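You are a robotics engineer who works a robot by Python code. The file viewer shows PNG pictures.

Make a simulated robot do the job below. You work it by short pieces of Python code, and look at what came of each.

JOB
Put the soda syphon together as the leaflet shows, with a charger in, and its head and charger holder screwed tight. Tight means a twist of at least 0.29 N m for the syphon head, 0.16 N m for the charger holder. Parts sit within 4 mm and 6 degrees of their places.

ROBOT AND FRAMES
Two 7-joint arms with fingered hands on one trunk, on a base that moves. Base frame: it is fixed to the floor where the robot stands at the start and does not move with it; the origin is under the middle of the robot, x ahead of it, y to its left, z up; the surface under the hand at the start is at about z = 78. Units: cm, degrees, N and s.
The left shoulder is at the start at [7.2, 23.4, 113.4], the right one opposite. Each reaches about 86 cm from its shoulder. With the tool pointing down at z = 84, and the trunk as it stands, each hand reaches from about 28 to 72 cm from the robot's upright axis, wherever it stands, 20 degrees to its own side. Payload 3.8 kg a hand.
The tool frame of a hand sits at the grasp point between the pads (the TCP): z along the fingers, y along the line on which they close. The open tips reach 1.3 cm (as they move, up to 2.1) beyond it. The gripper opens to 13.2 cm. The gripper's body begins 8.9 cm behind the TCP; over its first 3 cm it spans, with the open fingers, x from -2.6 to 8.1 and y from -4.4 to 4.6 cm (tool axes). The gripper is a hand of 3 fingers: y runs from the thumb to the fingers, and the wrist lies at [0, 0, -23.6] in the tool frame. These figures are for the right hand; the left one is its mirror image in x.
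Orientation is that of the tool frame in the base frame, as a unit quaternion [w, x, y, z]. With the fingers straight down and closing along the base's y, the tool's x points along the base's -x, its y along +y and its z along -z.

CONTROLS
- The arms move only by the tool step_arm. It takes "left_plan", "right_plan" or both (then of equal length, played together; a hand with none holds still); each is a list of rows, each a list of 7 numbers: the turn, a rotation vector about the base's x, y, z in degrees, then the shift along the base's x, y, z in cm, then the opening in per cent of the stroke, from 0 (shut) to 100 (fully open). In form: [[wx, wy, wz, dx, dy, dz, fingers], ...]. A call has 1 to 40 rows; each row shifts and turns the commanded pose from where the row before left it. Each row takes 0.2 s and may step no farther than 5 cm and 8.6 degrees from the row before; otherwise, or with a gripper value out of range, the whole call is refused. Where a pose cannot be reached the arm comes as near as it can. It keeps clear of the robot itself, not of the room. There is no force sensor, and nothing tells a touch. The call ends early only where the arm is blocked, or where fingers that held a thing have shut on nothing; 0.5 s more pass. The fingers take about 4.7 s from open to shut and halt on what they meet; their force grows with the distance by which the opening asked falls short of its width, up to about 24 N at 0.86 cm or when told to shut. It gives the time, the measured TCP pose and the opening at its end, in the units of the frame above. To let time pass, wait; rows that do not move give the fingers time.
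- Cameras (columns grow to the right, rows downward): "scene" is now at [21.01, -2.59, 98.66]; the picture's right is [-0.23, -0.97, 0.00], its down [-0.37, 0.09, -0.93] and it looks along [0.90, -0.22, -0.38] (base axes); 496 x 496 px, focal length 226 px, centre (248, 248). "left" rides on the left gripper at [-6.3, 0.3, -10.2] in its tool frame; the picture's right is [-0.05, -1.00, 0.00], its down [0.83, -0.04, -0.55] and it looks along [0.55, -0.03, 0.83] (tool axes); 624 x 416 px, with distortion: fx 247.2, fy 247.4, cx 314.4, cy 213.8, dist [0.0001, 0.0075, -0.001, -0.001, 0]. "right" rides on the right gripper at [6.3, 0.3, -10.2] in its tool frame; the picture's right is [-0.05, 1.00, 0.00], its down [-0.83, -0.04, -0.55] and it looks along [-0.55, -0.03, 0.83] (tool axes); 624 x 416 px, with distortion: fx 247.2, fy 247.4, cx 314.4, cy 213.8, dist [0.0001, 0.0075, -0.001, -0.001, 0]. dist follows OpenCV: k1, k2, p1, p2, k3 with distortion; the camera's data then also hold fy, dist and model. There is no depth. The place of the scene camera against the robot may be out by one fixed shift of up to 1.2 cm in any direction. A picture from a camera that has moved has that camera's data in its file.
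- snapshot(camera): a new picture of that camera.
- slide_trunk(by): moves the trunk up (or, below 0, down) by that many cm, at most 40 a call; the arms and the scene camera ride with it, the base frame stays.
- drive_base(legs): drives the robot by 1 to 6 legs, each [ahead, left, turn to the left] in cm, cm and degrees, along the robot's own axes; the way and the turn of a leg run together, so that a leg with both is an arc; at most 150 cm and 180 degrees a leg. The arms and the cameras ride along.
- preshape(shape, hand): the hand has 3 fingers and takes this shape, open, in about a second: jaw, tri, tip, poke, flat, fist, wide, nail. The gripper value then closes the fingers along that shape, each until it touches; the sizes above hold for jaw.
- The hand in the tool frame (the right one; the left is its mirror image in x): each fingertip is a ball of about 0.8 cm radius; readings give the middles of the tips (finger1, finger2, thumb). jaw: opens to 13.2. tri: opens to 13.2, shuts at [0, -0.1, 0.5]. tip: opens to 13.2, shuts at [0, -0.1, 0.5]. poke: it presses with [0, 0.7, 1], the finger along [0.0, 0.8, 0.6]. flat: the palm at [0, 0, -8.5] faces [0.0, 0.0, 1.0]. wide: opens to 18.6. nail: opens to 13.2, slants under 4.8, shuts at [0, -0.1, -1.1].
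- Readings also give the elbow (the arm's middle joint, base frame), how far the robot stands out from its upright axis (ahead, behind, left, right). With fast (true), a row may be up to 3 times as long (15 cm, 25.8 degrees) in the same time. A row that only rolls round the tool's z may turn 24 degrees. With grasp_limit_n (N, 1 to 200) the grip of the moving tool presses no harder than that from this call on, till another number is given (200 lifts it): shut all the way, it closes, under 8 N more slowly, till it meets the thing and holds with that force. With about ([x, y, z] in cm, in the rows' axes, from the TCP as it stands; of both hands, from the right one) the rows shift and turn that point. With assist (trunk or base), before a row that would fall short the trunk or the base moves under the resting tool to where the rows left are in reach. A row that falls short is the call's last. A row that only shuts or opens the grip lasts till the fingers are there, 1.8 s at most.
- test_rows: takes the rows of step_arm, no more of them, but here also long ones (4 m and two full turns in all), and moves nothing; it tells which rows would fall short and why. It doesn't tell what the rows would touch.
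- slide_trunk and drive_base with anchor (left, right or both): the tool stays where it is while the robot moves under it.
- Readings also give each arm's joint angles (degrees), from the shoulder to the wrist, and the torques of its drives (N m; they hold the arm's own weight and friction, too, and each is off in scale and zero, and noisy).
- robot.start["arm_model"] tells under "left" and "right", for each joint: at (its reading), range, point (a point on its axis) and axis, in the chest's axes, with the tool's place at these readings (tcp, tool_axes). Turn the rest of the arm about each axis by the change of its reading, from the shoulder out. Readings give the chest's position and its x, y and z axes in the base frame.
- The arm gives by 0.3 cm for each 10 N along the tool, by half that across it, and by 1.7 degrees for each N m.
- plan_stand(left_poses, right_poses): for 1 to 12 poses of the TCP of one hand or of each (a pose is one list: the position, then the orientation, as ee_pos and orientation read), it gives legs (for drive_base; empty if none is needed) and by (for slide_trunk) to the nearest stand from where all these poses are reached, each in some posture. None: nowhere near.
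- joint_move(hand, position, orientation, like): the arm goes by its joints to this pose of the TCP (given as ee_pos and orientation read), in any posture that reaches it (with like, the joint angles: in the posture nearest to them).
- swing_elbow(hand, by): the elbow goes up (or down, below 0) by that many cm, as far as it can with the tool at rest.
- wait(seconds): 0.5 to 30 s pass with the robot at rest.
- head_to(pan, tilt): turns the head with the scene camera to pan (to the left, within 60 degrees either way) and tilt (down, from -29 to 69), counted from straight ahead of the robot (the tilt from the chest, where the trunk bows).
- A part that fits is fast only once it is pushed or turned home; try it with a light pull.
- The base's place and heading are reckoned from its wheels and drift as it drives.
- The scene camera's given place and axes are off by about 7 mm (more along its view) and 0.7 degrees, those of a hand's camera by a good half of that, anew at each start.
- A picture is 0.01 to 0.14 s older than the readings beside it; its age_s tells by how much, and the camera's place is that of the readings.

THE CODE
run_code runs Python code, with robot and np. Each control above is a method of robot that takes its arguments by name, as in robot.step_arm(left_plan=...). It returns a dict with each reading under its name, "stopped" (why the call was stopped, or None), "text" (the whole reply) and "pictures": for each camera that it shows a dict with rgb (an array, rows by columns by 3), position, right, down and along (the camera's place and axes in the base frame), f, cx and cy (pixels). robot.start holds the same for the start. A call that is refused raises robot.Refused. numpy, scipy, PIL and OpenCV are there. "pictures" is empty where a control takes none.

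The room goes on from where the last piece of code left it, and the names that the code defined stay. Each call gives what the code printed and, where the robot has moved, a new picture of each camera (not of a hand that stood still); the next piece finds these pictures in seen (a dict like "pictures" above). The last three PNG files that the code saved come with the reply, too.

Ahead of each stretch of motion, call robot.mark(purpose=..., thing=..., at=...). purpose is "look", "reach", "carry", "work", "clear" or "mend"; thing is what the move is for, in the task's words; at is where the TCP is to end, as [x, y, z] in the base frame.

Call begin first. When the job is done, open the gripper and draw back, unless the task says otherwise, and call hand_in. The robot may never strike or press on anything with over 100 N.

Request:
begin()

```text
The code runs in /workdir/runs/start0.
time_s: 0.0
left_ee_pos: [48.18, 15.91, 98.68]
left_orientation: [0.0, -0.001, 1.0, 0.0]
left_finger_gap: 13.19
left_shape: jaw
left_fingertips: [[-1.18, 7.39, 0.5], [1.15, 7.32, 0.42], [0.07, -7.54, 0.42]]
left_joint angles: [114.8, 65.6, -76.9, 104.6, -75.6, 90.6, -25.3]
left_joint torques: [13.88, 2.1, 6.78, -0.93, 0.1, -0.03, 0.06]
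left_elbow: [32.83, 41.37, 121.37]
right_ee_pos: [30.65, -21.26, 119.01]
right_orientation: [0.001, 0.0, 1.0, 0.0]
right_finger_gap: 13.19
right_shape: jaw
right_fingertips: [[1.21, 7.45, 0.49], [-1.17, 7.33, 0.43], [-0.04, -7.44, 0.39]]
right_joint angles: [23.8, 145.2, 34.2, 110.2, -28.0, 93.0, 136.0]
right_joint torques: [5.3, 4.13, 2.69, -4.47, 0.03, -0.08, 0.07]
right_elbow: [8.79, -41.68, 138.68]
trunk travel left (down, up): [-41.9, 6.2]
robot x, y, heading: [-0.17, 0.22, -0.2]
stands out: [56.9, 28.0, 48.2, 49.2]
chest position: [2.71, -0.07, 112.16]
chest axes: [[0.9335, 0.0, -0.3585], [0.0, 1.0, 0.0], [0.3585, 0.0, 0.9335]]
head pan, tilt: [-13.5, 22.2]
at 0 s; pictures: scene, right, left
```

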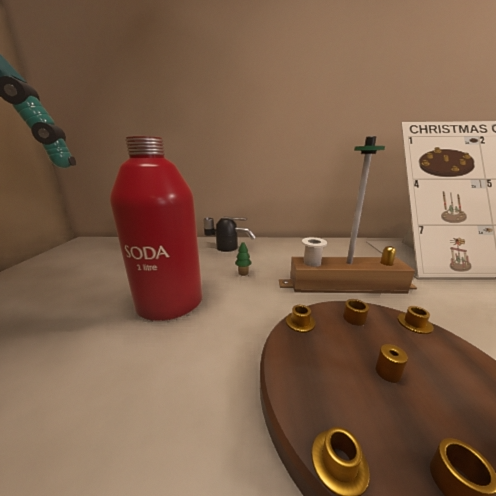

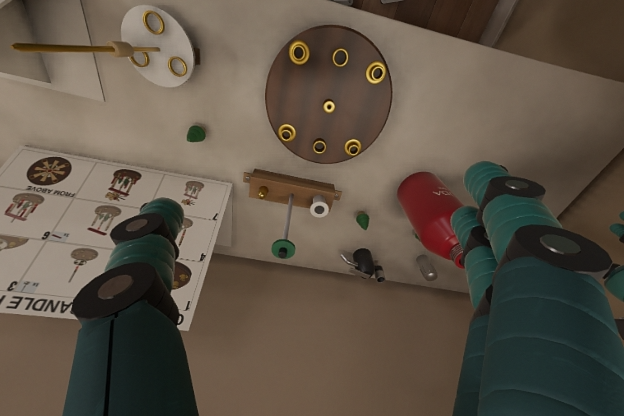

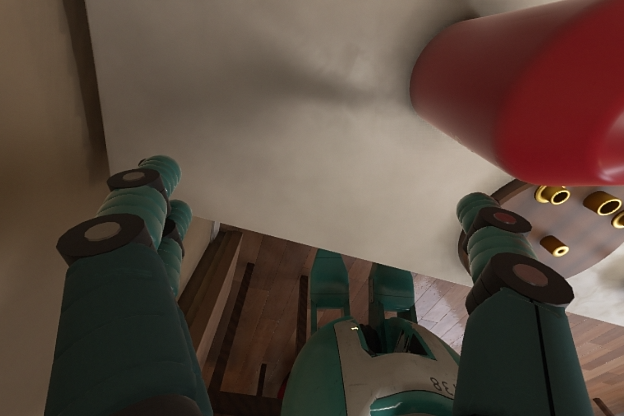

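```python
import json, os
from PIL import Image
s=robot.start
print(s.keys())
for k,v in s.items():
    if k not in('pictures','text'): print(k, v)
for k,p in s['pictures'].items():
    print(k,{a:(b if a!='rgb' else b.shape) for a,b in p.items()})
print([m for m in dir(robot) if not m.startswith('_')])
def save(p,name,scale=2,box=None):
    im=Image.fromarray(p['rgb'] if isinstance(p,dict) else p)
    if box: im=im.crop(box)
    im=im.resize((int(im.width*scale),int(im.height*scale)),Image.LANCZOS); im.save(name)
save(s['pictures']['scene'],'a.png',2.5)
save(s['pictures']['right'],'b.png',2.5)
```

```text
dict_keys(['stopped', 'text', 'time_s', 'left_ee_pos', 'left_orientation', 'left_finger_gap', 'left_shape', 'left_fingertips', 'left_joint angles', 'left_joint torques', 'left_elbow', 'right_ee_pos', 'right_orientation', 'right_finger_gap', 'right_shape', 'right_fingertips', 'right_joint angles', 'right_joint torques', 'right_elbow', 'trunk travel left (down, up)', 'robot x, y, heading', 'stands out', 'chest position', 'chest axes', 'head pan, tilt', 'pictures', 'arm_model'])
stopped None
time_s 0.0
left_ee_pos [48.18, 15.91, 98.68]
left_orientation [0.0, -0.001, 1.0, 0.0]
left_finger_gap 13.19
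left_shape jaw
left_fingertips [[-1.18, 7.39, 0.5], [1.15, 7.32, 0.42], [0.07, -7.54, 0.42]]
left_joint angles [114.8, 65.6, -76.9, 104.6, -75.6, 90.6, -25.3]
left_joint torques [13.88, 2.1, 6.78, -0.93, 0.1, -0.03, 0.06]
left_elbow [32.83, 41.37, 121.37]
right_ee_pos [30.65, -21.26, 119.01]
right_orientation [0.001, 0.0, 1.0, 0.0]
right_finger_gap 13.19
right_shape jaw
right_fingertips [[1.21, 7.45, 0.49], [-1.17, 7.33, 0.43], [-0.04, -7.44, 0.39]]
right_joint angles [23.8, 145.2, 34.2, 110.2, -28.0, 93.0, 136.0]
right_joint torques [5.3, 4.13, 2.69, -4.47, 0.03, -0.08, 0.07]
right_elbow [8.79, -41.68, 138.68]
trunk travel left (down, up) [-41.9, 6.2]
robot x, y, heading [-0.17, 0.22, -0.2]
stands out [56.9, 28.0, 48.2, 49.2]
chest position [2.71, -0.07, 112.16]
chest axes [[0.9335, 0.0, -0.3585], [0.0, 1.0, 0.0], [0.3585, 0.0, 0.9335]]
head pan, tilt [-13.5, 22.2]
arm_model {'left': {'at': [114.8, 65.56, -76.91, 104.59, -75.56, 90.65, -25.28], 'range': [[-66.0, 170.0], [-23.0, 147.0], [-147.0, 147.0], [2.0, 144.0], [-164.0, 164.0], [-115.0, 115.0], [-172.0, 172.0]], 'point': [[2.0, 17.39, 0.0], [3.85, 23.43, 2.77], [9.68, 29.55, 7.48], [24.97, 41.53, 19.35], [30.89, 34.16, 22.53], [38.9, 15.87, 25.86], [40.87, 15.87, 20.73]], 'axis': [[0.0, -0.9553, -0.2955], [-0.4194, -0.2683, 0.8672], [-0.6031, -0.6317, -0.4871], [0.5622, 0.0966, -0.8214], [-0.3958, 0.9035, -0.1646], [0.8434, 0.4285, 0.3241], [-0.3589, 0.0004, 0.9334]], 'slides': [False, False, False, False, False, False, False], 'tcp': [47.38, 15.87, 3.8], 'tool_axes': [[-0.9334, -0.0016, -0.3589], [-0.0013, 1.0, -0.0009], [0.3589, -0.0004, -0.9334]]}, 'right': {'at': [23.78, 145.22, 34.18, 110.22, -27.97, 93.05, 135.97], 'range': [[-66.0, 170.0], [-23.0, 147.0], [-147.0, 147.0], [2.0, 144.0], [-164.0, 164.0], [-115.0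, 115.0], [-172.0, 172.0]], 'point': [[2.0, -17.39, 0.0], [2.82, -24.24, 0.17], [0.42, -29.91, 7.63], [-3.48, -41.51, 26.82], [2.41, -35.74, 32.43], [15.14, -21.21, 38.49], [17.12, -21.21, 33.36]], 'axis': [[0.0, -0.9553, 0.2955], [-0.9151, -0.1192, -0.3853], [-0.2485, -0.5859, 0.7714], [-0.7769, 0.5962, 0.2026], [0.6288, 0.7176, 0.2995], [-0.6705, 0.6954, -0.2585], [0.3597, 0.0001, -0.9331]], 'slides': [False, False, False, False, False, False, False], 'tcp': [23.64, -21.21, 16.44], 'tool_axes': [[-0.9331, 0.0005, -0.3597], [0.0005, 1.0, 0.0003], [0.3597, 0.0001, -0.9331]]}}
scene {'position': array([21.01, -2.59, 98.66]), 'right': array([-0.2329, -0.9725,  0.    ]), 'down': array([-0.3674,  0.088 , -0.9259]), 'along': array([ 0.9004, -0.2156, -0.3778]), 'f': 226.4, 'cx': 248.0, 'cy': 248.0, 'age_s': 0.045, 'rgb': (496, 496, 3)}
right {'position': array([ 24.41, -20.91, 129.25]), 'right': array([0.0528, 0.9986, 0.001 ]), 'down': array([ 0.8299, -0.0444,  0.5562]), 'along': array([ 0.5554, -0.0285, -0.8311]), 'f': 247.2, 'cx': 314.4, 'cy': 213.8, 'fy': 247.4, 'dist': array([ 0.0001,  0.0075, -0.001 , -0.001 ,  0.    ]), 'model': 'radial', 'age_s': 0.014, 'rgb': (416, 624, 3)}
left {'position': array([ 54.46,  16.12, 108.87]), 'right': array([ 0.0544, -0.9986, -0.0013]), 'down': array([-0.8318, -0.0461,  0.5532]), 'along': array([-0.5524, -0.029 , -0.833 ]), 'f': 247.2, 'cx': 314.4, 'cy': 213.8, 'fy': 247.4, 'dist': array([ 0.0001,  0.0075, -0.001 , -0.001 ,  0.    ]), 'model': 'radial', 'age_s': 0.047, 'rgb': (416, 624, 3)}
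['Refused', 'start']
at 0 s; pictures: a.png, b.png
```

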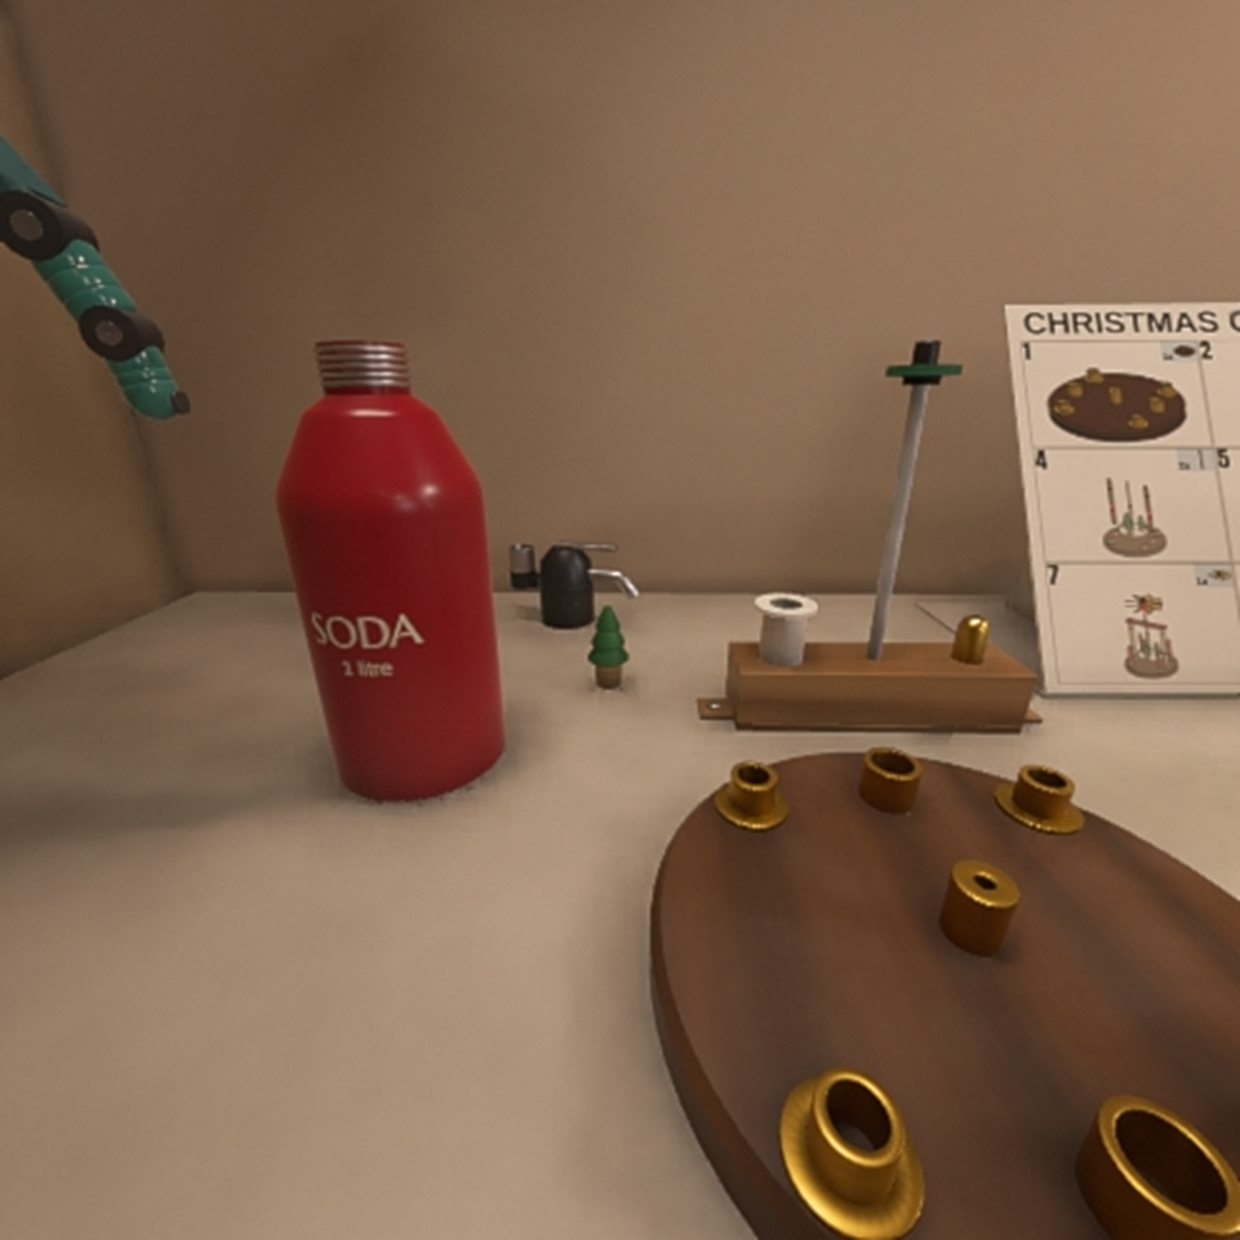

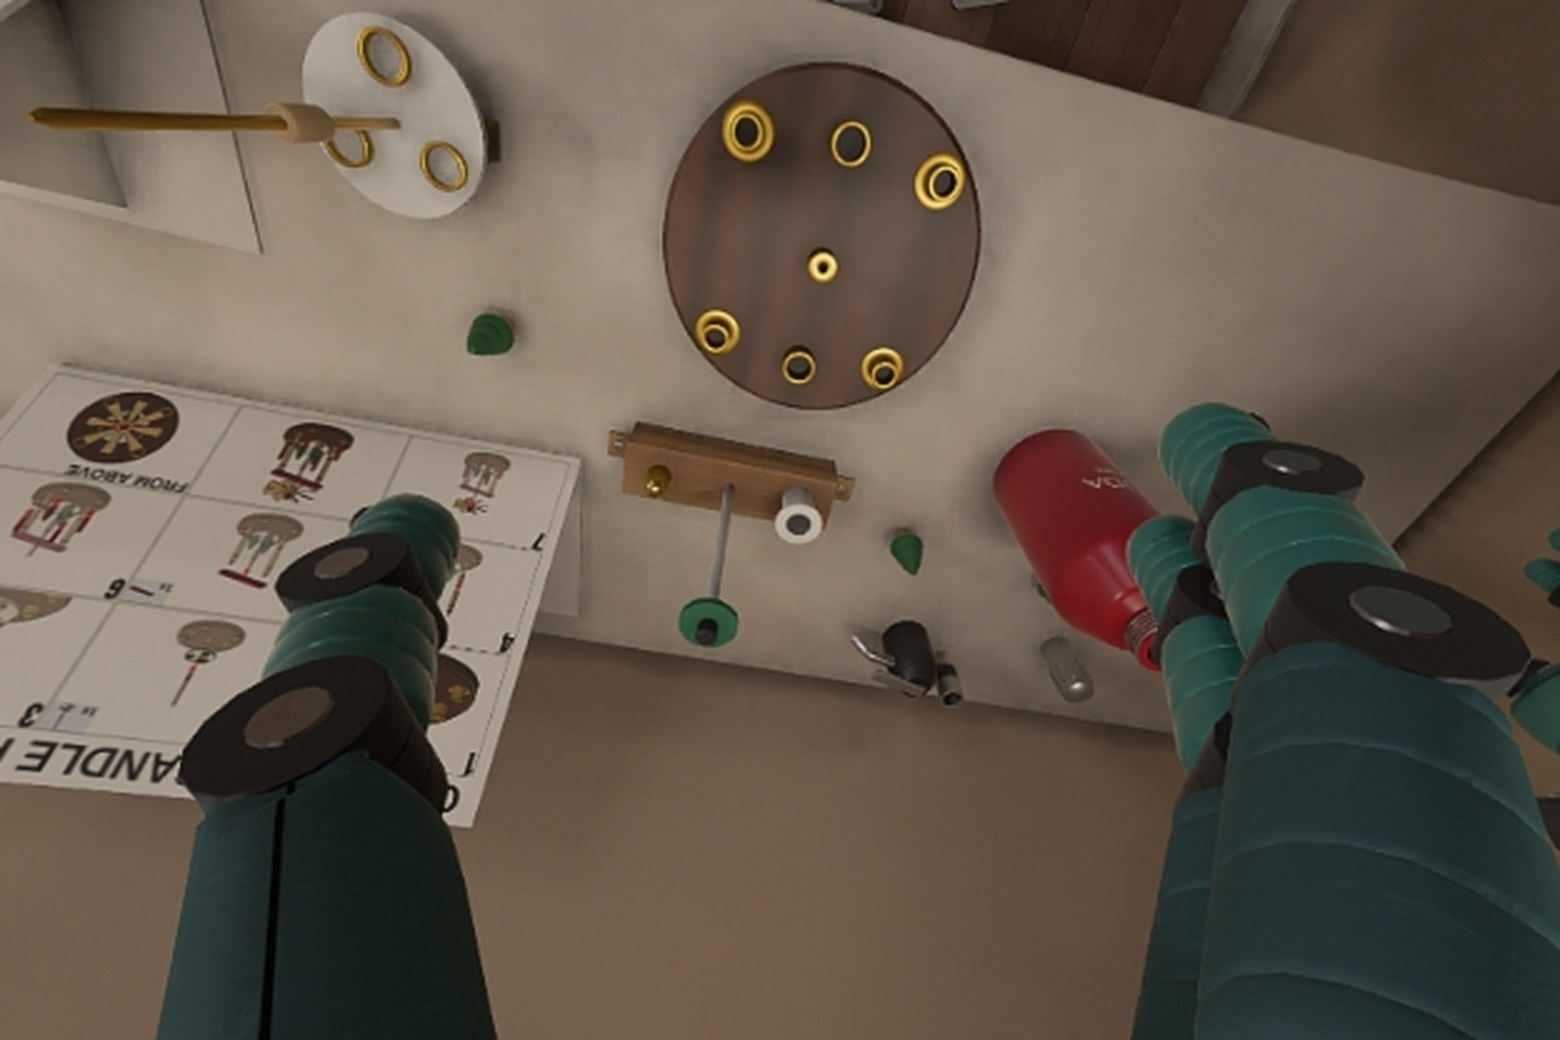

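```python
P={}
P['s0']=s['pictures']['scene'];P['r0']=s['pictures']['right'];P['l0']=s['pictures']['left']
robot.mark(purpose="look",thing="leaflet",at=s['right_ee_pos'])
r=robot.head_to(pan=-58,tilt=18)
print(r['text'])
P['s1']=r['pictures']['scene']
save(P['s1'],'a.png',2.5)
```

```text
time_s: 1.4
left_ee_pos: [48.18, 15.91, 98.68]
left_orientation: [0.0, -0.001, 1.0, 0.0]
left_finger_gap: 13.19
left_shape: jaw
left_fingertips: [[-1.18, 7.39, 0.5], [1.15, 7.32, 0.42], [0.07, -7.54, 0.42]]
left_joint angles: [114.8, 65.6, -76.9, 104.6, -75.6, 90.6, -25.3]
left_joint torques: [13.61, 1.67, 6.89, -0.5, 0.1, -0.04, 0.08]
left_elbow: [32.83, 41.37, 121.37]
right_ee_pos: [30.65, -21.26, 119.01]
right_orientation: [0.001, 0.0, 1.0, 0.0]
right_finger_gap: 13.19
right_shape: jaw
right_fingertips: [[1.21, 7.45, 0.49], [-1.17, 7.33, 0.43], [-0.04, -7.44, 0.39]]
right_joint angles: [23.8, 145.2, 34.2, 110.2, -28.0, 93.0, 136.0]
right_joint torques: [5.2, 4.27, 2.78, -4.68, 0.02, -0.06, 0.07]
right_elbow: [8.79, -41.68, 138.68]
trunk travel left (down, up): [-41.9, 6.2]
robot x, y, heading: [-0.17, 0.22, -0.2]
stands out: [56.9, 28.0, 48.2, 49.3]
chest position: [2.71, -0.07, 112.16]
chest axes: [[0.9335, 0.0, -0.3585], [0.0, 1.0, 0.0], [0.3585, 0.0, 0.9335]]
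head pan, tilt: [-45.9, 18.1]
cut short: leg 1
Traceback (most recent call last):
  File "code2", line 7, in <module>
    P['s1']=r['pictures']['scene']
            ~~~~~~~~~~~~~^^^^^^^^^
KeyError: 'scene'
at 1 s; pictures: scene
```

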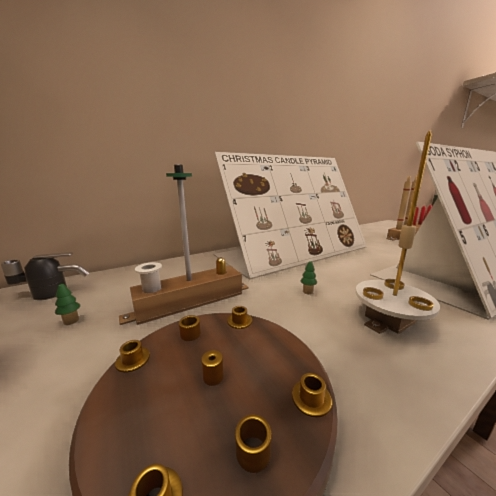

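```python
print(r['stopped'], r.keys())
P['s1']=seen['scene']
print({a:(b if a!='rgb' else b.shape) for a,b in P['s1'].items()})
save(P['s1'],'a.png',5,(330,110,496,350))
r=robot.snapshot(camera='right')
print(r['text'])
save(r['pictures']['right'],'b.png',5,(0,0,220,160))
```

```text
None dict_keys(['stopped', 'text', 'time_s', 'left_ee_pos', 'left_orientation', 'left_finger_gap', 'left_shape', 'left_fingertips', 'left_joint angles', 'left_joint torques', 'left_elbow', 'right_ee_pos', 'right_orientation', 'right_finger_gap', 'right_shape', 'right_fingertips', 'right_joint angles', 'right_joint torques', 'right_elbow', 'trunk travel left (down, up)', 'robot x, y, heading', 'stands out', 'chest position', 'chest axes', 'head pan, tilt', 'cut short', 'pictures'])
{'position': array([18.  , -8.07, 99.47]), 'right': array([-0.7178, -0.6963,  0.    ]), 'down': array([-0.2158,  0.2224, -0.9508]), 'along': array([ 0.662 , -0.6824, -0.3099]), 'f': 226.4, 'cx': 248.0, 'cy': 248.0, 'age_s': 0.022, 'rgb': (496, 496, 3)}
taken
at 1 s; pictures: a.png, b.png
```

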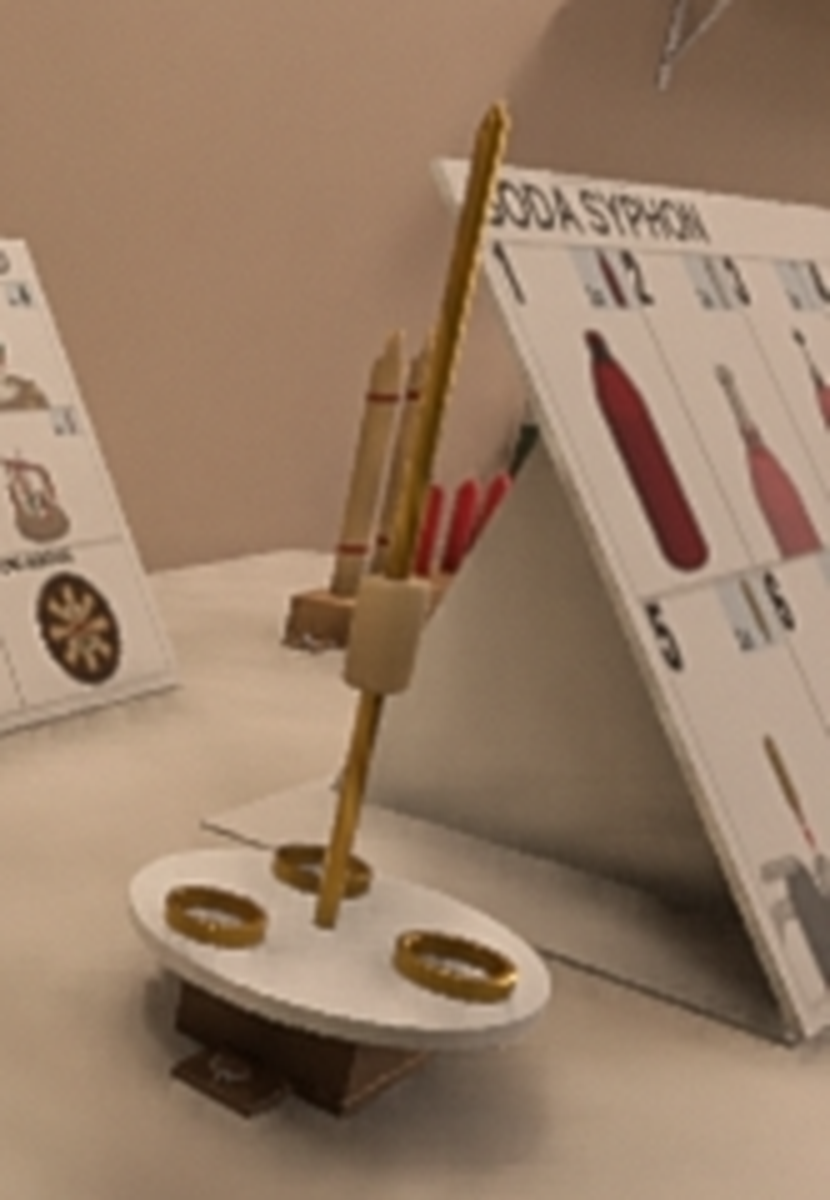

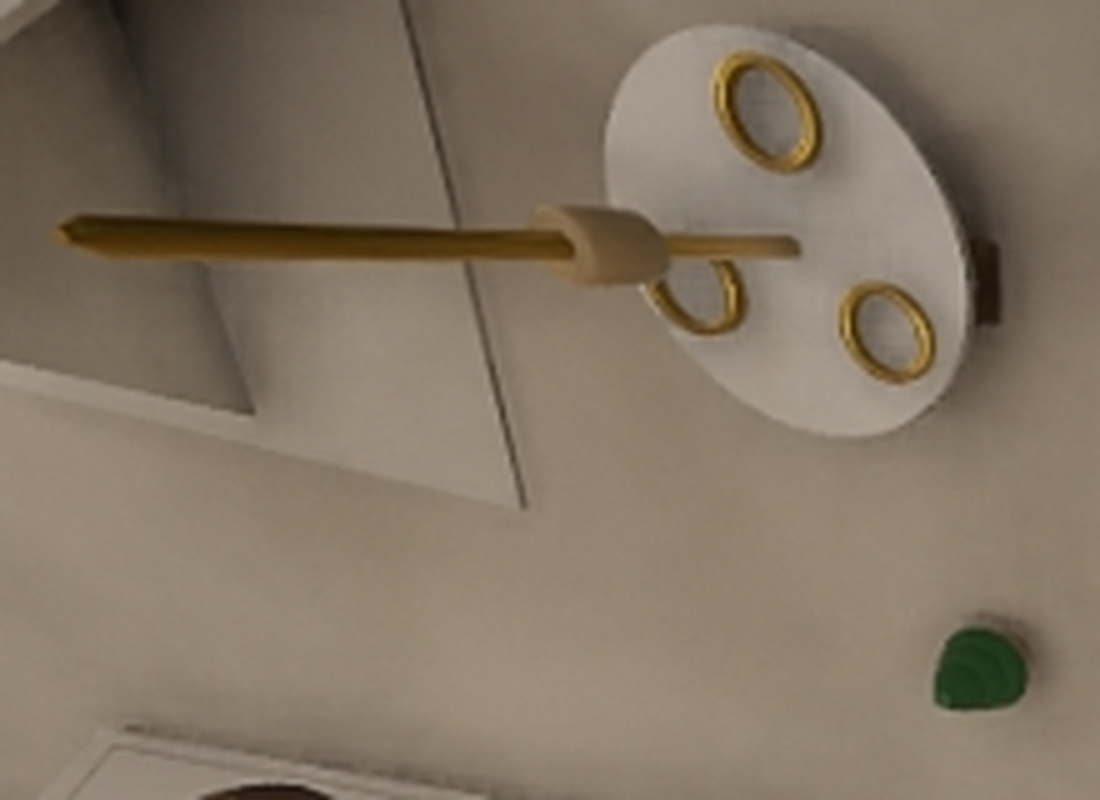

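```python
import cv2
from scipy.spatial.transform import Rotation as Rot
np.set_printoptions(precision=2,suppress=True,linewidth=150)
def ray(p,u,v):
    fy=p.get('fy',p['f'])
    if 'dist' in p:
        K=np.array([[p['f'],0,p['cx']],[0,fy,p['cy']],[0,0,1]])
        x,y=cv2.undistortPoints(np.array([[[u,v]]],float),K,np.array(p['dist'],float))[0,0]
    else: x=(u-p['cx'])/p['f']; y=(v-p['cy'])/fy
    d=np.array(p['right'])*x+np.array(p['down'])*y+np.array(p['along'])
    return np.array(p['position'],float),d/np.linalg.norm(d)
def onz(p,u,v,z=78):
    o,d=ray(p,u,v); return o+d*(z-o[2])/d[2]
def tri(*obs):
    A=np.zeros((3,3));b=np.zeros(3);L=[]
    for p,u,v in obs:
        o,d=ray(p,u,v);M=np.eye(3)-np.outer(d,d);A+=M;b+=M@o;L.append((o,M))
    X=np.linalg.solve(A,b)
    return X,[round(float(np.linalg.norm(M@(X-o))),2) for o,M in L]
def proj(p,X):
    X=np.atleast_2d(np.array(X,float))-np.array(p['position'])
    c=X@np.array([p['right'],p['down'],p['along']]).T
    x=c[:,0]/c[:,2];y=c[:,1]/c[:,2]
    if 'dist' in p:
        k1,k2,p1,p2,k3=p['dist'];r2=x*x+y*y;k=1+k1*r2+k2*r2*r2+k3*r2**3
        x,y=x*k+2*p1*x*y+p2*(r2+2*x*x),y*k+p1*(r2+2*y*y)+2*p2*x*y
    return np.c_[p['cx']+p['f']*x,p['cy']+p.get('fy',p['f'])*y].squeeze()
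s0,r0,l0,s1=P['s0'],P['r0'],P['l0'],P['s1']
k=2.5
print('centre socket',tri((s0,986/k,883/k),(r0,823/k,267/k),(s1,212,357)))
print('sleeve top',tri((s0,786/k,603/k),(r0,798/k,524/k),(s1,148,267)))
print('tube top',tri((s0,928/k,342/k),(r0,706/k,637/k),(s1,178.5,165)))
print('charger top',tri((s0,977/k,616/k),(r0,654/k,492/k),(s1,220.5,258)))
print('tree top',tri((s0,609/k,605/k),(r0,914/k,573/k),(s1,61,284)))
print('rack screw',tri((s0,715/k,707/k),(r0,843/k,487/k),(s1,126,318)))
print('head top',tri((s0,565/k,545/k),(r0,915/k,680/k),(s1,42,257)))
print('inlet top',tri((s0,521/k,545/k),(r0,952/k,698/k),(s1,10,261)))
print('bottle top',tri((s0,361/k,344/k),(r0,1165/k,650/k)))
print('spindle top',tri((s1,430,130),(r0,30/k,117/k)))
print('leaflet foot corner',tri((s1,370.5,275),(r0,105,101.5)))
for z in (78,):
    print('edge',onz(r0,830/k,2/k,z),onz(r0,1550/k,205/k,z),onz(l0,195,217,z),onz(l0,460,282,z),onz(l0,90,0,z),onz(l0,105,160,z),onz(s1,404,495,z),onz(s1,495,402,z))
    print('back',onz(r0,540/k,635/k,z),onz(r0,1170/k,732/k,z),onz(s0,195/k,592/k,z))
    print('leaflet corner',onz(s1,490,318,z))
    print('holder',onz(r0,1056/k,648/k,z))
```

```text
centre socket (array([ 33.01, -18.7 ,  82.27]), [0.32, 0.17, 0.21])
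sleeve top (array([ 52.64, -21.24,  85.48]), [0.23, 0.11, 0.32])
tube top (array([ 50.8 , -27.1 , 100.91]), [0.16, 0.16, 0.26])
charger top (array([ 49.2 , -33.12,  84.78]), [0.3, 0.12, 0.27])
tree top (array([ 59.71, -10.8 ,  83.73]), [0.21, 0.08, 0.27])
rack screw (array([ 53.56, -16.99,  77.69]), [0.34, 0.14, 0.3])
head top (array([72.92, -9.85, 84.87]), [0.23, 0.3, 0.1])
inlet top (array([76.34, -5.72, 84.34]), [0.09, 0.18, 0.24])
bottle top (array([ 53.91,   2.29, 100.53]), [0.34, 0.34])
spindle top (array([ 23.4 , -45.35, 104.57]), [0.02, 0.02])
leaflet foot corner (array([ 30.91, -61.35,  77.61]), [0.12, 0.12])
edge [ 18.5  -17.74  78.  ] [33.02 34.27 78.  ] [32.4  33.02 78.  ] [ 20.46 -12.46  78.  ] [56.89 37.42 78.  ] [40.86 42.76 78.  ] [ 16.92 -22.72  78.  ] [ 11.99 -37.04  78.  ]
back [ 70.7  -50.84  78.  ] [91.45 24.51 78.  ] [89.06 29.16 78.  ]
leaflet corner [ 11.89 -56.35  78.  ]
holder [75.85  7.25 78.  ]
at 1 s; pictures: none, as the robot has not moved
```

```python
ang=np.radians(-15.6); N=np.array([np.cos(ang),np.sin(ang),0]); T=np.array([-np.sin(ang),np.cos(ang),0]); Z=np.array([0,0,1.])
def nt(X): X=np.array(X,float); return np.array([X@N,X@T,X[2]])
def onplane(p,u,v,n,c):
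    o,d=ray(p,u,v); return o+d*(c-o@n)/(d@n)
tl=onplane(s1,417,142,T,-51.1); print('leaflet top-left',tl,nt(tl))
print('other leaflet bottom',nt(onz(s1,250,279)),nt(onz(s1,366,247)))
print('skirting floor',nt(onz(r0,1200/k,105/k,0)),nt(onz(r0,1250/k,3/k,0)),nt(onz(l0,212,240,8)))
print('wall corner',[nt(onplane(s0,u/k,v/k,N,83)) for u,v in((185,585),(140,440),(25,30))])
print('feet',nt(onz(l0,330,250,10)),nt(onz(l0,390,266,10)))
def q2R(q): return Rot.from_quat([q[1],q[2],q[3],q[0]])
def R2q(R):
    x,y,z,w=R.as_quat(); return [float(w),float(x),float(y),float(z)]
def Rz(a): return Rot.from_euler('z',a,degrees=True)
def Ry(a): return Rot.from_euler('y',a,degrees=True)
def Rx(a): return Rot.from_euler('x',a,degrees=True)
DOWN=q2R([0,0,1,0])
st=dict(s)
cmd={h:[np.array(s[h+'_ee_pos'],float),DOWN,100.] for h in('left','right')}
def rows_to(h,ways,v=4.0,w=7.5,start=None):
    # ways: list of (pos,R,grip[,nrows]); straight pieces
    p,R,g=start or cmd[h]; rows=[]
    for wy in ways:
        p1=p if wy[0] is None else np.array(wy[0],float); R1=R if wy[1] is None else wy[1]; g1=g if wy[2] is None else wy[2]
        rv=(R1*R.inv()).as_rotvec(degrees=True); d=p1-p
        n=max(1,int(np.ceil(max(np.linalg.norm(d)/v,np.linalg.norm(rv)/w))))
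        if len(wy)>3: n=max(n,wy[3])
        for i in range(n): rows.append([*map(float,rv/n),*map(float,d/n),float(g+(g1-g)*(i+1)/n)])
        p,R,g=p1,R1,g1
    return rows
def apply(c,rows):
    p,R,g=c
    for r_ in rows: p=p+np.array(r_[3:6]); R=Rot.from_rotvec(r_[:3],degrees=True)*R; g=r_[6]
    return [p,R,g]
def cam_of(h,p,R):
    m=1 if h=='right' else -1
    src=P['r0'] if h=='right' else P['l0']; R0=q2R(s[h+'_orientation']); p0=np.array(s[h+'_ee_pos'])
    c=dict(src); Q=R*R0.inv(); c['position']=p+Q.apply(src['position']-p0)
    for a in('right','down','along'): c[a]=Q.apply(src[a])
    return c
Rl=Rz(-25)*Ry(-25)*DOWN; pl=np.array([0,-68,111.])
c=cam_of('right',pl,Rl); print(c['position'])
bl=np.array([11.89,-56.35,78]); print(proj(c,[bl,tl,bl-36*T,tl-36*T]))
rows=rows_to('right',[(pl,Rl,100)])
print(robot.test_rows(right_plan=rows)['text'])
```

```text
leaflet top-left [ 27.14 -60.63 104.91] [ 42.45 -51.1  104.91]
other leaflet bottom [ 57.56 -25.64  78.  ] [ 58.81 -68.25  78.  ]
skirting floor [11.94 55.45  0.  ] [-1.32 55.33  0.  ] [-48.42  54.54   8.  ]
wall corner [array([83.  , 57.36, 77.03]), array([83.  , 57.43, 93.56]), array([ 83.  ,  56.49, 127.15])]
feet [-33.32  -6.05  10.  ] [-33.66 -42.02  10.  ]
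[ -8.89 -63.47 117.66]
[[425.18  19.22]
 [456.47 248.53]
 [188.4   77.92]
 [211.5  272.58]]
right hand would fall short: row 4, 8, 9, 10, 11, 12, 13, 14, 15 (row 4: joint 6 at its end (1 is at the shoulder); short by 2.7 cm and 2.0 degrees; another posture of the arm reaches the last pose; with assist the robot looks for a place from which the rows are in reach)
right fingertips at the last pose, as now bent (base frame): [[2.3, -60.9, 110.1], [4.3, -61.9, 111.2], [-3.1, -74.9, 110.7]]
at 1 s; pictures: scene
```

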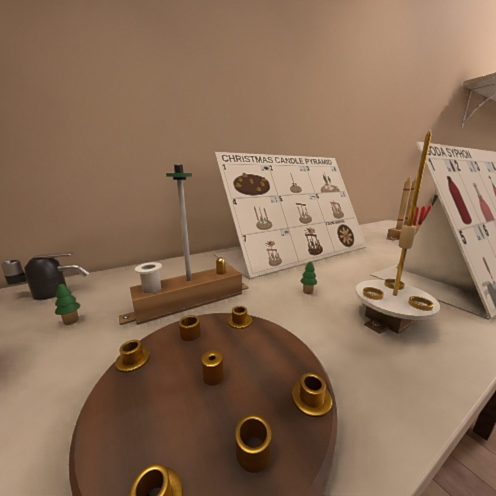

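```python
AM=s['arm_model']
def fk(h,q,chest=None):
    m=AM[h]; cp,ca=chest or (np.array(st['chest position']),np.array(st['chest axes']))
    R=np.eye(3); t=np.zeros(3); pts=[]; axs=[]
    for i in range(7):
        a=np.array(m['axis'][i]); a=a/np.linalg.norm(a); p=np.array(m['point'][i])
        pts.append(R@p+t); axs.append(R@a)
        Ri=Rot.from_rotvec(a*np.radians(q[i]-m['at'][i])).as_matrix()
        t=R@(p-Ri@p)+t; R=R@Ri
    tcp=R@np.array(m['tcp'])+t; Rt=R@np.array(m['tool_axes']).T
    C=ca.T
    return cp+C@tcp, C@Rt, np.array(pts)@C.T+cp, np.array(axs)@C.T
def ik(h,p,R,q0,chest=None,it=60,center=0.0):
    q=np.array(q0,float); rg=np.array(AM[h]['range']); Rm=R.as_matrix()
    for i in range(it):
        t,Rt,pts,axs=fk(h,q,chest)
        e=np.r_[p-t,20*Rot.from_matrix(Rm@Rt.T).as_rotvec()]
        J=np.r_[np.cross(axs,t-pts).T,20*axs.T]
        Ji=J.T@np.linalg.inv(J@J.T+0.5*np.eye(6))
        dq=Ji@e
        if center and i<it-10:
            u=(q-rg.mean(1))/(np.diff(rg)[:,0]/2); dq+=(np.eye(7)-np.linalg.pinv(J)@J)@(-center*u**3)
        elif np.linalg.norm(e)<0.02: break
        dq=np.degrees(dq); dq*=min(1,15/(np.abs(dq).max()+1e-9)); q=np.clip(q+dq,rg[:,0],rg[:,1])
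    return q,np.linalg.norm(e),pts
for h in('left','right'):
    t,Rt,pts,axs=fk(h,s[h+'_joint angles']); print(t); print(pts)
bl=np.array([11.89,-56.35,78]); corners=[bl,tl,bl-42*T,tl-42*T]
for pl,yaw,pit in (([2,-64,112],-45,20),([2,-60,112],-55,25),([0,-64,110],-40,10),([5,-58,114],-60,20),([0,-66,108],-50,25)):
    Rl=Rz(yaw)*Ry(-pit)*DOWN; c=cam_of('right',np.array(pl,float),Rl)
    print(pl,yaw,pit,c['position'],proj(c,corners).round().tolist())
    print(robot.test_rows(right_plan=rows_to('right',[([18,-48,118],Rz(yaw*0.6)*Ry(-pit*0.3)*DOWN,100),(pl,Rl,100)]))['text'])
```

```text
[48.33 15.81 98.73]
[[  4.58  17.32 111.44]
 [  7.3   23.36 113.37]
 [ 14.42  29.48 115.67]
 [ 32.94  41.48 121.28]
 [ 39.61  34.11 122.12]
 [ 48.29  15.82 122.37]
 [ 48.3   15.82 116.87]]
[ 30.7  -21.27 119.05]
[[  4.58 -17.46 111.44]
 [  5.4  -24.31 111.31]
 [  5.84 -29.98 119.13]
 [  9.07 -41.59 138.44]
 [ 16.58 -35.82 141.57]
 [ 30.63 -21.29 142.69]
 [ 30.65 -21.28 137.19]]
[2, -64, 112] -45 20 [ -4.36 -57.14 119.51] [[403.0, 7.0], [497.0, 231.0], [198.0, 147.0], [234.0, 299.0]]
right hand would fall short: row 8, 9, 10, 11, 12, 13, 14 (row 8: joint 2, 6 at its end (1 is at the shoulder); short by 1.0 cm and 1.0 degrees; another posture of the arm reaches the last pose; with assist the robot looks for a place from which the rows are in reach)
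right fingertips at the last pose, as now bent (base frame): [[6.5, -58.0, 111.1], [8.0, -59.6, 111.9], [-3.3, -69.3, 111.6]]
[2, -60, 112] -55 25 [ -3.43 -51.63 118.66] [[389.0, -11.0], [498.0, 216.0], [217.0, 154.0], [264.0, 289.0]]
right hand would fall short: row 8, 9, 10, 11, 12, 13, 14 (row 8: joint 2, 6 at its end (1 is at the shoulder); short by 1.0 cm and 1.0 degrees; another posture of the arm reaches the last pose; with assist the robot looks for a place from which the rows are in reach)
right fingertips at the last pose, as now bent (base frame): [[7.5, -55.0, 111.0], [8.7, -56.8, 112.1], [-4.2, -64.4, 111.6]]
[0, -64, 110] -40 10 [ -5.83 -58.65 119.02] [[402.0, 81.0], [499.0, 289.0], [197.0, 185.0], [215.0, 351.0]]
right hand would fall short: row 8, 9, 10, 11, 12, 13, 14, 15 (row 8: joint 2, 6 at its end (1 is at the shoulder); short by 1.0 cm and 1.0 degrees; another posture of the arm reaches the last pose; with assist the robot looks for a place from which the rows are in reach)
right fingertips at the last pose, as now bent (base frame): [[3.8, -57.6, 109.3], [5.7, -59.1, 109.7], [-4.8, -69.8, 109.6]]
[5, -58, 114] -60 20 [  0.63 -49.73 121.51] [[358.0, 9.0], [478.0, 207.0], [221.0, 172.0], [266.0, 299.0]]
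right hand would fall short: row 8, 9, 10, 11, 12, 13 (row 8: joint 2, 6 at its end (1 is at the shoulder); short by 1.0 cm and 1.0 degrees; another posture of the arm reaches the last pose; with assist the robot looks for a place from which the rows are in reach)
right fingertips at the last pose, as now bent (base frame): [[10.9, -53.4, 113.1], [12.0, -55.4, 113.9], [-1.5, -61.8, 113.6]]
[0, -66, 108] -50 25 [ -6.14 -58.14 114.66] [[447.0, -31.0], [568.0, 241.0], [218.0, 148.0], [267.0, 304.0]]
right hand would fall short: row 8, 9, 10, 11, 12, 13, 14, 15 (row 8: joint 2, 6 at its end (1 is at the shoulder); short by 1.0 cm and 1.0 degrees; another posture of the arm reaches the last pose; with assist the robot looks for a place from which the rows are in reach)
right fingertips at the last pose, as now bent (base frame): [[5.0, -60.5, 107.0], [6.4, -62.2, 108.0], [-5.7, -70.9, 107.6]]
at 1 s; pictures: scene
```

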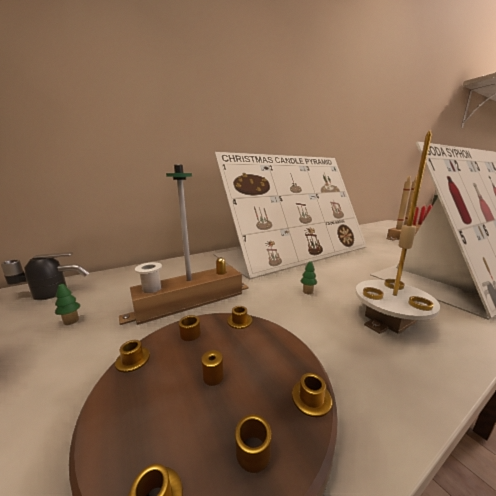

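```python
import time
t0=time.time()
nl=np.cross(tl-bl,T); nl/=np.linalg.norm(nl); nl*=np.sign(nl[2]); cen=np.mean(corners,0); print(nl,cen)
for pl,yaw,pit,roll in (([8,-62,114],-70,35,0),([8,-66,114],-70,40,0),([4,-68,112],-75,35,0),([4,-68,112],-75,35,-25),([6,-72,112],-75,25,-30),([10,-60,116],-70,30,0),([2,-72,110],-80,30,-40),([2,-70,112],-60,40,-10)):
    Rl=Rz(yaw)*Ry(-pit)*DOWN*Rz(roll); c=cam_of('right',np.array(pl,float),Rl)
    v=c['position']-cen
    print(pl,yaw,pit,roll,c['position'],np.linalg.norm(v).round(),np.degrees(np.arccos(v@nl/np.linalg.norm(v))).round(),proj(c,corners).round().tolist())
    print(robot.test_rows(right_plan=rows_to('right',[(pl,Rl,100)]))['text'][:200])
print(time.time()-t0)
```

```text
[-0.83  0.23  0.51] [ 13.87 -78.72  91.46]
[8, -62, 114] -70 35 0 [  4.58 -51.57 118.83] 40.0 45.0 [[367.0, -230.0], [546.0, 114.0], [228.0, 111.0], [293.0, 240.0]]
right hand would fall short: row 7, 8, 9, 10, 11, 12 (row 7: joint 2, 6 at its end (1 is at the shoulder); short by 0.8 cm and 1.0 degrees; another posture of the arm reaches the last pose; with assis
[8, -66, 114] -70 40 0 [  4.45 -55.21 117.86] 37.0 43.0 [[436.0, -654.0], [636.0, 54.0], [223.0, 75.0], [296.0, 219.0]]
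right hand would fall short: row 8, 9, 10, 11, 12, 13 (row 8: joint 2, 6 at its end (1 is at the shoulder); short by 3.5 cm and 5.0 degrees; another posture of the arm reaches the last pose; with assi
[4, -68, 112] -75 35 0 [  1.5  -57.31 116.83] 35.0 38.0 [[496.0, -506.0], [827.0, 28.0], [261.0, 105.0], [336.0, 243.0]]
right hand would fall short: row 7, 8, 9, 10, 11, 12, 13, 14 (row 7: joint 2, 6 at its end (1 is at the shoulder); short by 0.5 cm and 1.0 degrees; another posture of the arm reaches the last pose; wi
[4, -68, 112] -75 35 -25 [ -0.98 -58.34 117.08] 36.0 33.0 [[598.0, -224.0], [640.0, 218.0], [256.0, 77.0], [280.0, 240.0]]
right hand would fall short: row 7, 8, 9, 10, 11, 12, 13, 14 (row 7: joint 2, 6 at its end (1 is at the shoulder); short by 0.3 cm and 0.0 degrees; another posture of the arm reaches the last pose; wi
[6, -72, 112] -75 25 -30 [  0.86 -63.67 118.94] 34.0 34.0 [[559.0, -148.0], [671.0, 215.0], [243.0, 90.0], [257.0, 262.0]]
right hand would fall short: row 8, 9, 10, 11, 12, 13, 14, 15 (row 8: joint 2, 6 at its end (1 is at the shoulder); short by 1.4 cm and 1.0 degrees; another posture of the arm reaches the last pose; w
[10, -60, 116] -70 30 0 [  6.73 -50.   121.77] 42.0 49.0 [[332.0, -135.0], [491.0, 121.0], [224.0, 129.0], [282.0, 250.0]]
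right hand would fall short: row 8, 9, 10, 11, 12 (row 8: joint 2, 6 at its end (1 is at the shoulder); short by 2.4 cm and 4.0 degrees; another posture of the arm reaches the last pose; with assist t
[2, -72, 110] -80 30 -40 [ -3.31 -63.34 116.38] 34.0 26.0 [[645.0, -90.0], [690.0, 309.0], [273.0, 93.0], [269.0, 266.0]]
right hand would fall short: row 8, 9, 10, 11, 12, 13, 14, 15 (row 8: joint 2, 6 at its end (1 is at the shoulder); short by 4.1 cm and 3.0 degrees; another posture of the arm reaches the last pose; w
[2, -70, 112] -60 40 -10 [ -4.3  -60.56 115.88] 35.0 27.0 [[665.0, -422.0], [646.0, 171.0], [232.0, 47.0], [281.0, 223.0]]
right hand would fall short: row 7, 8, 9, 10, 11, 12, 13, 14, 15 (row 7: joint 2, 6 at its end (1 is at the shoulder); short by 0.6 cm and 1.0 degrees; another posture of the arm reaches the last pose
2.8643345832824707
at 1 s; pictures: scene
```

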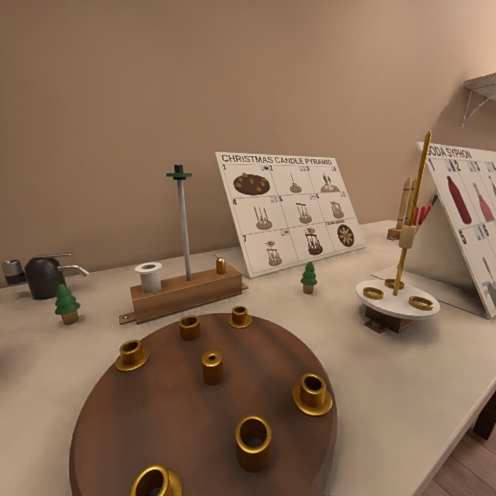

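```python
def simpath(h,rows,q0=None,c0=None,chest=None):
    q=np.array(q0 if q0 is not None else st[h+'_joint angles'],float); c=c0 or cmd[h]; out=[]
    for r_ in rows:
        c=apply(c,[r_]); q,e,pts=ik(h,c[0],c[1],q,chest); out.append((q,e,pts))
    return out
for mid,pl,yaw,pit in (([28,-52,116],[4,-74,110],-30,10),([28,-52,115],[4,-74,110],-30,18),([27,-55,115],[2,-74,108],-25,22),([27,-55,115],[3,-76,110],-35,22),([27,-55,115],[0,-74,108],-30,15)):
    Rl=Rz(yaw)*Ry(-pit)*DOWN; c=cam_of('right',np.array(pl,float),Rl)
    v=c['position']-cen
    print(pl,yaw,pit,c['position'],np.linalg.norm(v).round(),np.degrees(np.arccos(v@nl/np.linalg.norm(v))).round(),proj(c,corners).round().tolist())
    rows=rows_to('right',[(mid,Rz(yaw*0.5)*DOWN,100),(pl,Rl,100)])
    print(robot.test_rows(right_plan=rows)['text'][:200])
    o=simpath('right',rows); print(o[-1][0],max(x[1] for x in o),o[-1][2][3])
```

```text
[4, -74, 110] -30 10 [ -2.67 -69.74 119.02] 33.0 27.0 [[455.0, 27.0], [558.0, 261.0], [187.0, 121.0], [190.0, 320.0]]
right hand would fall short: row 13, 14, 15, 16, 17 (row 13: joint 2, 6 at its end (1 is at the shoulder); short by 2.6 cm and 1.0 degrees; another posture of the arm reaches the last pose; with assis
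[-62.35  62.61 103.18  77.53 -85.07 109.83  72.79] 6.046702504251789 [-14.46 -50.55 118.62]
[4, -74, 110] -30 18 [ -3.69 -69.16 117.83] 33.0 24.0 [[470.0, -20.0], [550.0, 241.0], [177.0, 90.0], [196.0, 293.0]]
right hand would fall short: row 12, 13, 14, 15, 16, 17 (row 12: joint 2, 6 at its end (1 is at the shoulder); short by 0.8 cm and 1.0 degrees; another posture of the arm reaches the last pose; with a
[-57.71  57.89 104.66  82.49 -85.59 106.39  73.45] 5.51821615213341 [-16.35 -49.61 116.1 ]
[2, -74, 108] -25 22 [ -6.56 -69.62 115.18] 33.0 17.0 [[479.0, -1.0], [528.0, 264.0], [168.0, 80.0], [186.0, 296.0]]
right hand would fall short: row 13, 14, 15, 16, 17, 18 (row 13: joint 2, 6 at its end (1 is at the shoulder); short by 2.5 cm and 2.0 degrees; another posture of the arm reaches the last pose; with a
[-54.47  52.67 103.19  83.89 -84.89 103.99  65.18] 5.686628091993093 [-18.19 -48.28 113.66]
[3, -76, 110] -35 22 [ -4.67 -70.2  117.18] 33.0 22.0 [[511.0, -80.0], [603.0, 217.0], [195.0, 82.0], [231.0, 282.0]]
right hand would fall short: row 13, 14, 15, 16, 17, 18 (row 13: joint 2, 6 at its end (1 is at the shoulder); short by 1.3 cm and 1.0 degrees; another posture of the arm reaches the last pose; with a
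[-56.75  56.63 104.68  80.68 -87.47 102.85  74.73] 5.700715932710432 [-16.82 -49.32 115.47]
[0, -74, 108] -30 15 [ -7.33 -69.37 116.29] 34.0 18.0 [[474.0, 36.0], [562.0, 282.0], [199.0, 128.0], [214.0, 326.0]]
right hand would fall short: row 13, 14, 15, 16, 17, 18 (row 13: joint 2, 6 at its end (1 is at the shoulder); short by 2.9 cm and 2.0 degrees; another posture of the arm reaches the last pose; with a
[-58.31  54.37 102.44  81.38 -86.36 107.15  68.38] 5.693354435653955 [-17.85 -48.44 115.63]
at 1 s; pictures: scene
```

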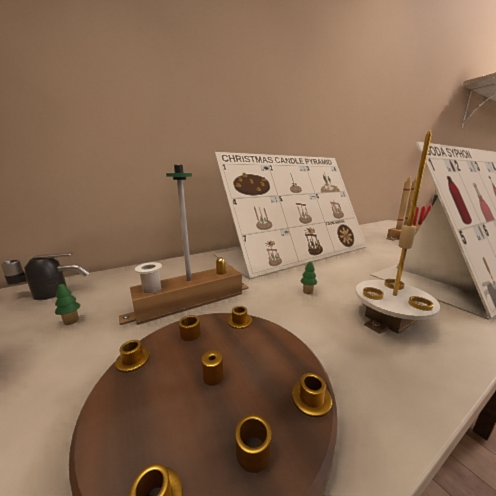

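```python
rng=np.random.default_rng(0)
def allik(h,p,R,chest=None,n=14):
    rg=np.array(AM[h]['range']); out=[]
    for i in range(n):
        q,e,pts=ik(h,np.array(p,float),R,rng.uniform(rg[:,0],rg[:,1])*0.8,chest,it=70,center=0.15)
        if e<0.3 and not any(np.abs(q-o[0]).max()<12 for o in out): out.append((q,pts[3]))
    return out
for name,p,R in (('sleeve',[52.6,-21.2,84.5],Rz(-105)*DOWN),('sleeve0',[52.6,-21.2,84.5],Rz(-15)*DOWN),('neck',[45,7,105],Rz(-90)*DOWN),('neckhigh',[45,7,121],Rz(-90)*DOWN),('look',[2,-72,112],Rz(-40)*Ry(-22)*DOWN),('look2',[2,-74,113],Rz(-80)*Ry(-30)*DOWN*Rz(-20))):
    print(name)
    for q,e in allik('right',p,R): print('  ',q.round(),e.round())
po=lambda p,R:[*map(float,p),*R2q(R)]
print(robot.plan_stand(right_poses=[po([73,-10,83],Rz(-30)*DOWN),po([54,2.3,122],Rz(-90)*DOWN),po([49,-33,84],Rz(-90)*DOWN)],left_poses=[po([76,7.3,83],Rz(90)*DOWN)]))
print(robot.plan_stand(right_poses=[po([73,-10,83],Rz(-30)*DOWN),po([76,7.3,83],Rz(-90)*DOWN)]))
```

```text
sleeve
   [ 100.   64.  -82.   97.  -88.   78. -111.] [ 33. -43. 114.]
sleeve0
   [ 90.  62. -68.  97.  86. -86. -21.] [ 33. -43. 110.]
   [110.  64. -97.  97. -81.  70. 158.] [ 33. -42. 118.]
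   [ 96.  64. -76.  97. -90.  81. 159.] [ 33. -43. 113.]
neck
   [127.  30. -71.  82. 106. -98.  82.] [ 38. -22. 124.]
   [ 131.   31.  -78.   82.  -68.   93. -100.] [ 37. -22. 126.]
neckhigh
   [ 142.   25.  -65.   57.  112. -115.   71.] [ 34. -17. 131.]
   [ 146.   27.  -76.   57.  -59.  110. -111.] [ 33. -18. 133.]
look
   [-64.  50. 107.  91. -81. 100.  85.] [-20. -46. 118.]
   [145.  81.  62.  88.  82. 101. -16.] [ 19. -49. 130.]
   [ -58.   52.  110.   91.   94. -107.  -95.] [-19. -48. 115.]
look2
   [ -57.   53.  109.  102.   77. -105.  -72.] [-19. -48. 115.]
   [138.  70.  68. 101.  88.  84.  -1.] [ 24. -46. 130.]
   [ -61.   51.  108.  102. -100.  101.  109.] [-19. -47. 117.]
{'stopped': None, 'text': 'legs: [[22.5, 7.5, 0.0], [0.0, 0.0, -15.0]]\nby: 0.0', 'legs': [[22.5, 7.5, 0.0], [0.0, 0.0, -15.0]], 'by': 0.0, 'pictures': {}}
{'stopped': None, 'text': 'legs: [[15.0, 7.5, 0.0], [0.0, 0.0, 30.0]]\nby: 0.0', 'legs': [[15.0, 7.5, 0.0], [0.0, 0.0, 30.0]], 'by': 0.0, 'pictures': {}}
at 1 s; pictures: scene
```

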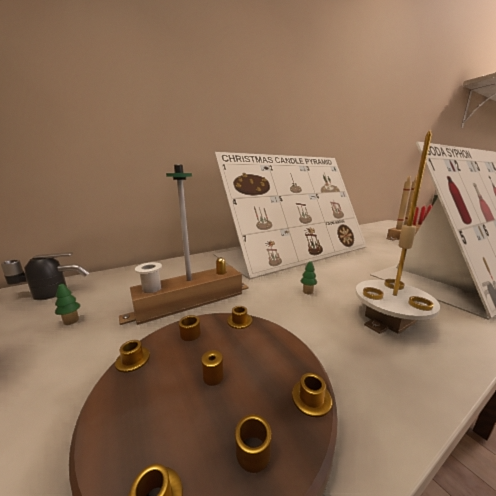

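```python
from scipy.optimize import minimize, least_squares
mask=np.zeros((416,624),np.uint8)
cv2.fillPoly(mask,[np.array([[60,416],[75,300],[110,225],[150,195],[185,205],[185,300],[205,416]]),np.array([[450,416],[450,210],[470,158],[545,175],[624,270],[624,416]])],1)
mask[:6]=1;mask[-6:]=1;mask[:,:6]=1;mask[:,-6:]=1
G=np.array([bl+a*(tl-bl)-b*42*T for a in np.linspace(0,.9,6) for b in np.linspace(0,1,8)])
best=[]
for i in range(6000):
    q=np.array([rng.uniform(60,140),rng.uniform(135,143),rng.uniform(-100,20),rng.uniform(30,100),rng.uniform(-130,-30),rng.uniform(70,108),rng.uniform(-100,165)])
    t,Rt,pts,axs=fk('right',q); R=Rot.from_matrix(Rt); c=cam_of('right',t,R)
    if (t-bl)@nl<12 or t[2]<108: continue
    d=c['position']-G
    if ((-d)@c['along']).min()<5: continue
    uv=proj(c,G).round().astype(int); ok=(uv[:,0]>=0)&(uv[:,0]<624)&(uv[:,1]>=0)&(uv[:,1]<416)
    vis=np.zeros(len(G)); vis[ok]=1-mask[uv[ok,1],uv[ok,0]]
    res=np.sqrt(np.maximum(d@nl,0)/np.linalg.norm(d,axis=1)**3)*247
    best.append((vis.mean()**4*res.mean(),vis.mean(),res.min(),q,t,R,c['position']))
best.sort(key=lambda b:-b[0])
for b in best[:10]: print(np.round(b[:3],2),b[3].round(),b[4].round(),(b[5]*DOWN.inv()).as_euler('ZYX',degrees=True).round(),b[6].round())
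```

```text
[5.22 1.   2.94] [110. 138. -74.  35. -91.  93. -46.] [  3. -88. 113.] [ 56.  10. -22.] [ -3. -89. 123.]
[5.05 0.98 2.92] [109. 141. -82.  47. -89.  93. -53.] [  4. -86. 110.] [ 72.  14. -10.] [  1. -89. 122.]
[5.03 1.   3.  ] [ 114.  142.  -67.   42. -105.  100.  -50.] [ -0. -86. 114.] [ 61.  15. -15.] [ -5. -88. 125.]
[4.96 1.   3.03] [ 68. 140. -65.  50. -53. 108.  41.] [ 13. -74. 118.] [-8. -4.  2.] [  7. -73. 128.]
[4.94 1.   2.94] [ 136.  142.  -51.   42. -123.   99.  -77.] [  0. -89. 115.] [ 75.  24. -32.] [ -6. -89. 125.]
[4.9  0.96 3.08] [ 75. 139. -90.  53. -38. 104. 108.] [ 10. -72. 109.] [-82.  14.   9.] [  9. -69. 121.]
[4.86 0.98 2.8 ] [ 85. 141. -86.  50. -65.  83. -54.] [  7. -85. 112.] [75. 16. -9.] [  4. -88. 123.]
[4.84 0.94 3.79] [ 91. 137. -91.  39. -55. 108.  13.] [  7. -77. 109.] [  5. -10.   8.] [ -1. -79. 118.]
[4.82 1.   3.03] [ 60. 136. -86.  30. -51.  95. -24.] [  1. -83. 117.] [31. 13. -6.] [ -3. -84. 129.]
[4.76 1.   3.04] [ 94. 141. -65.  31. -84. 103. -44.] [ -0. -83. 118.] [ 52.   5. -19.] [ -6. -85. 129.]
at 1 s; pictures: none, as the robot has not moved
```

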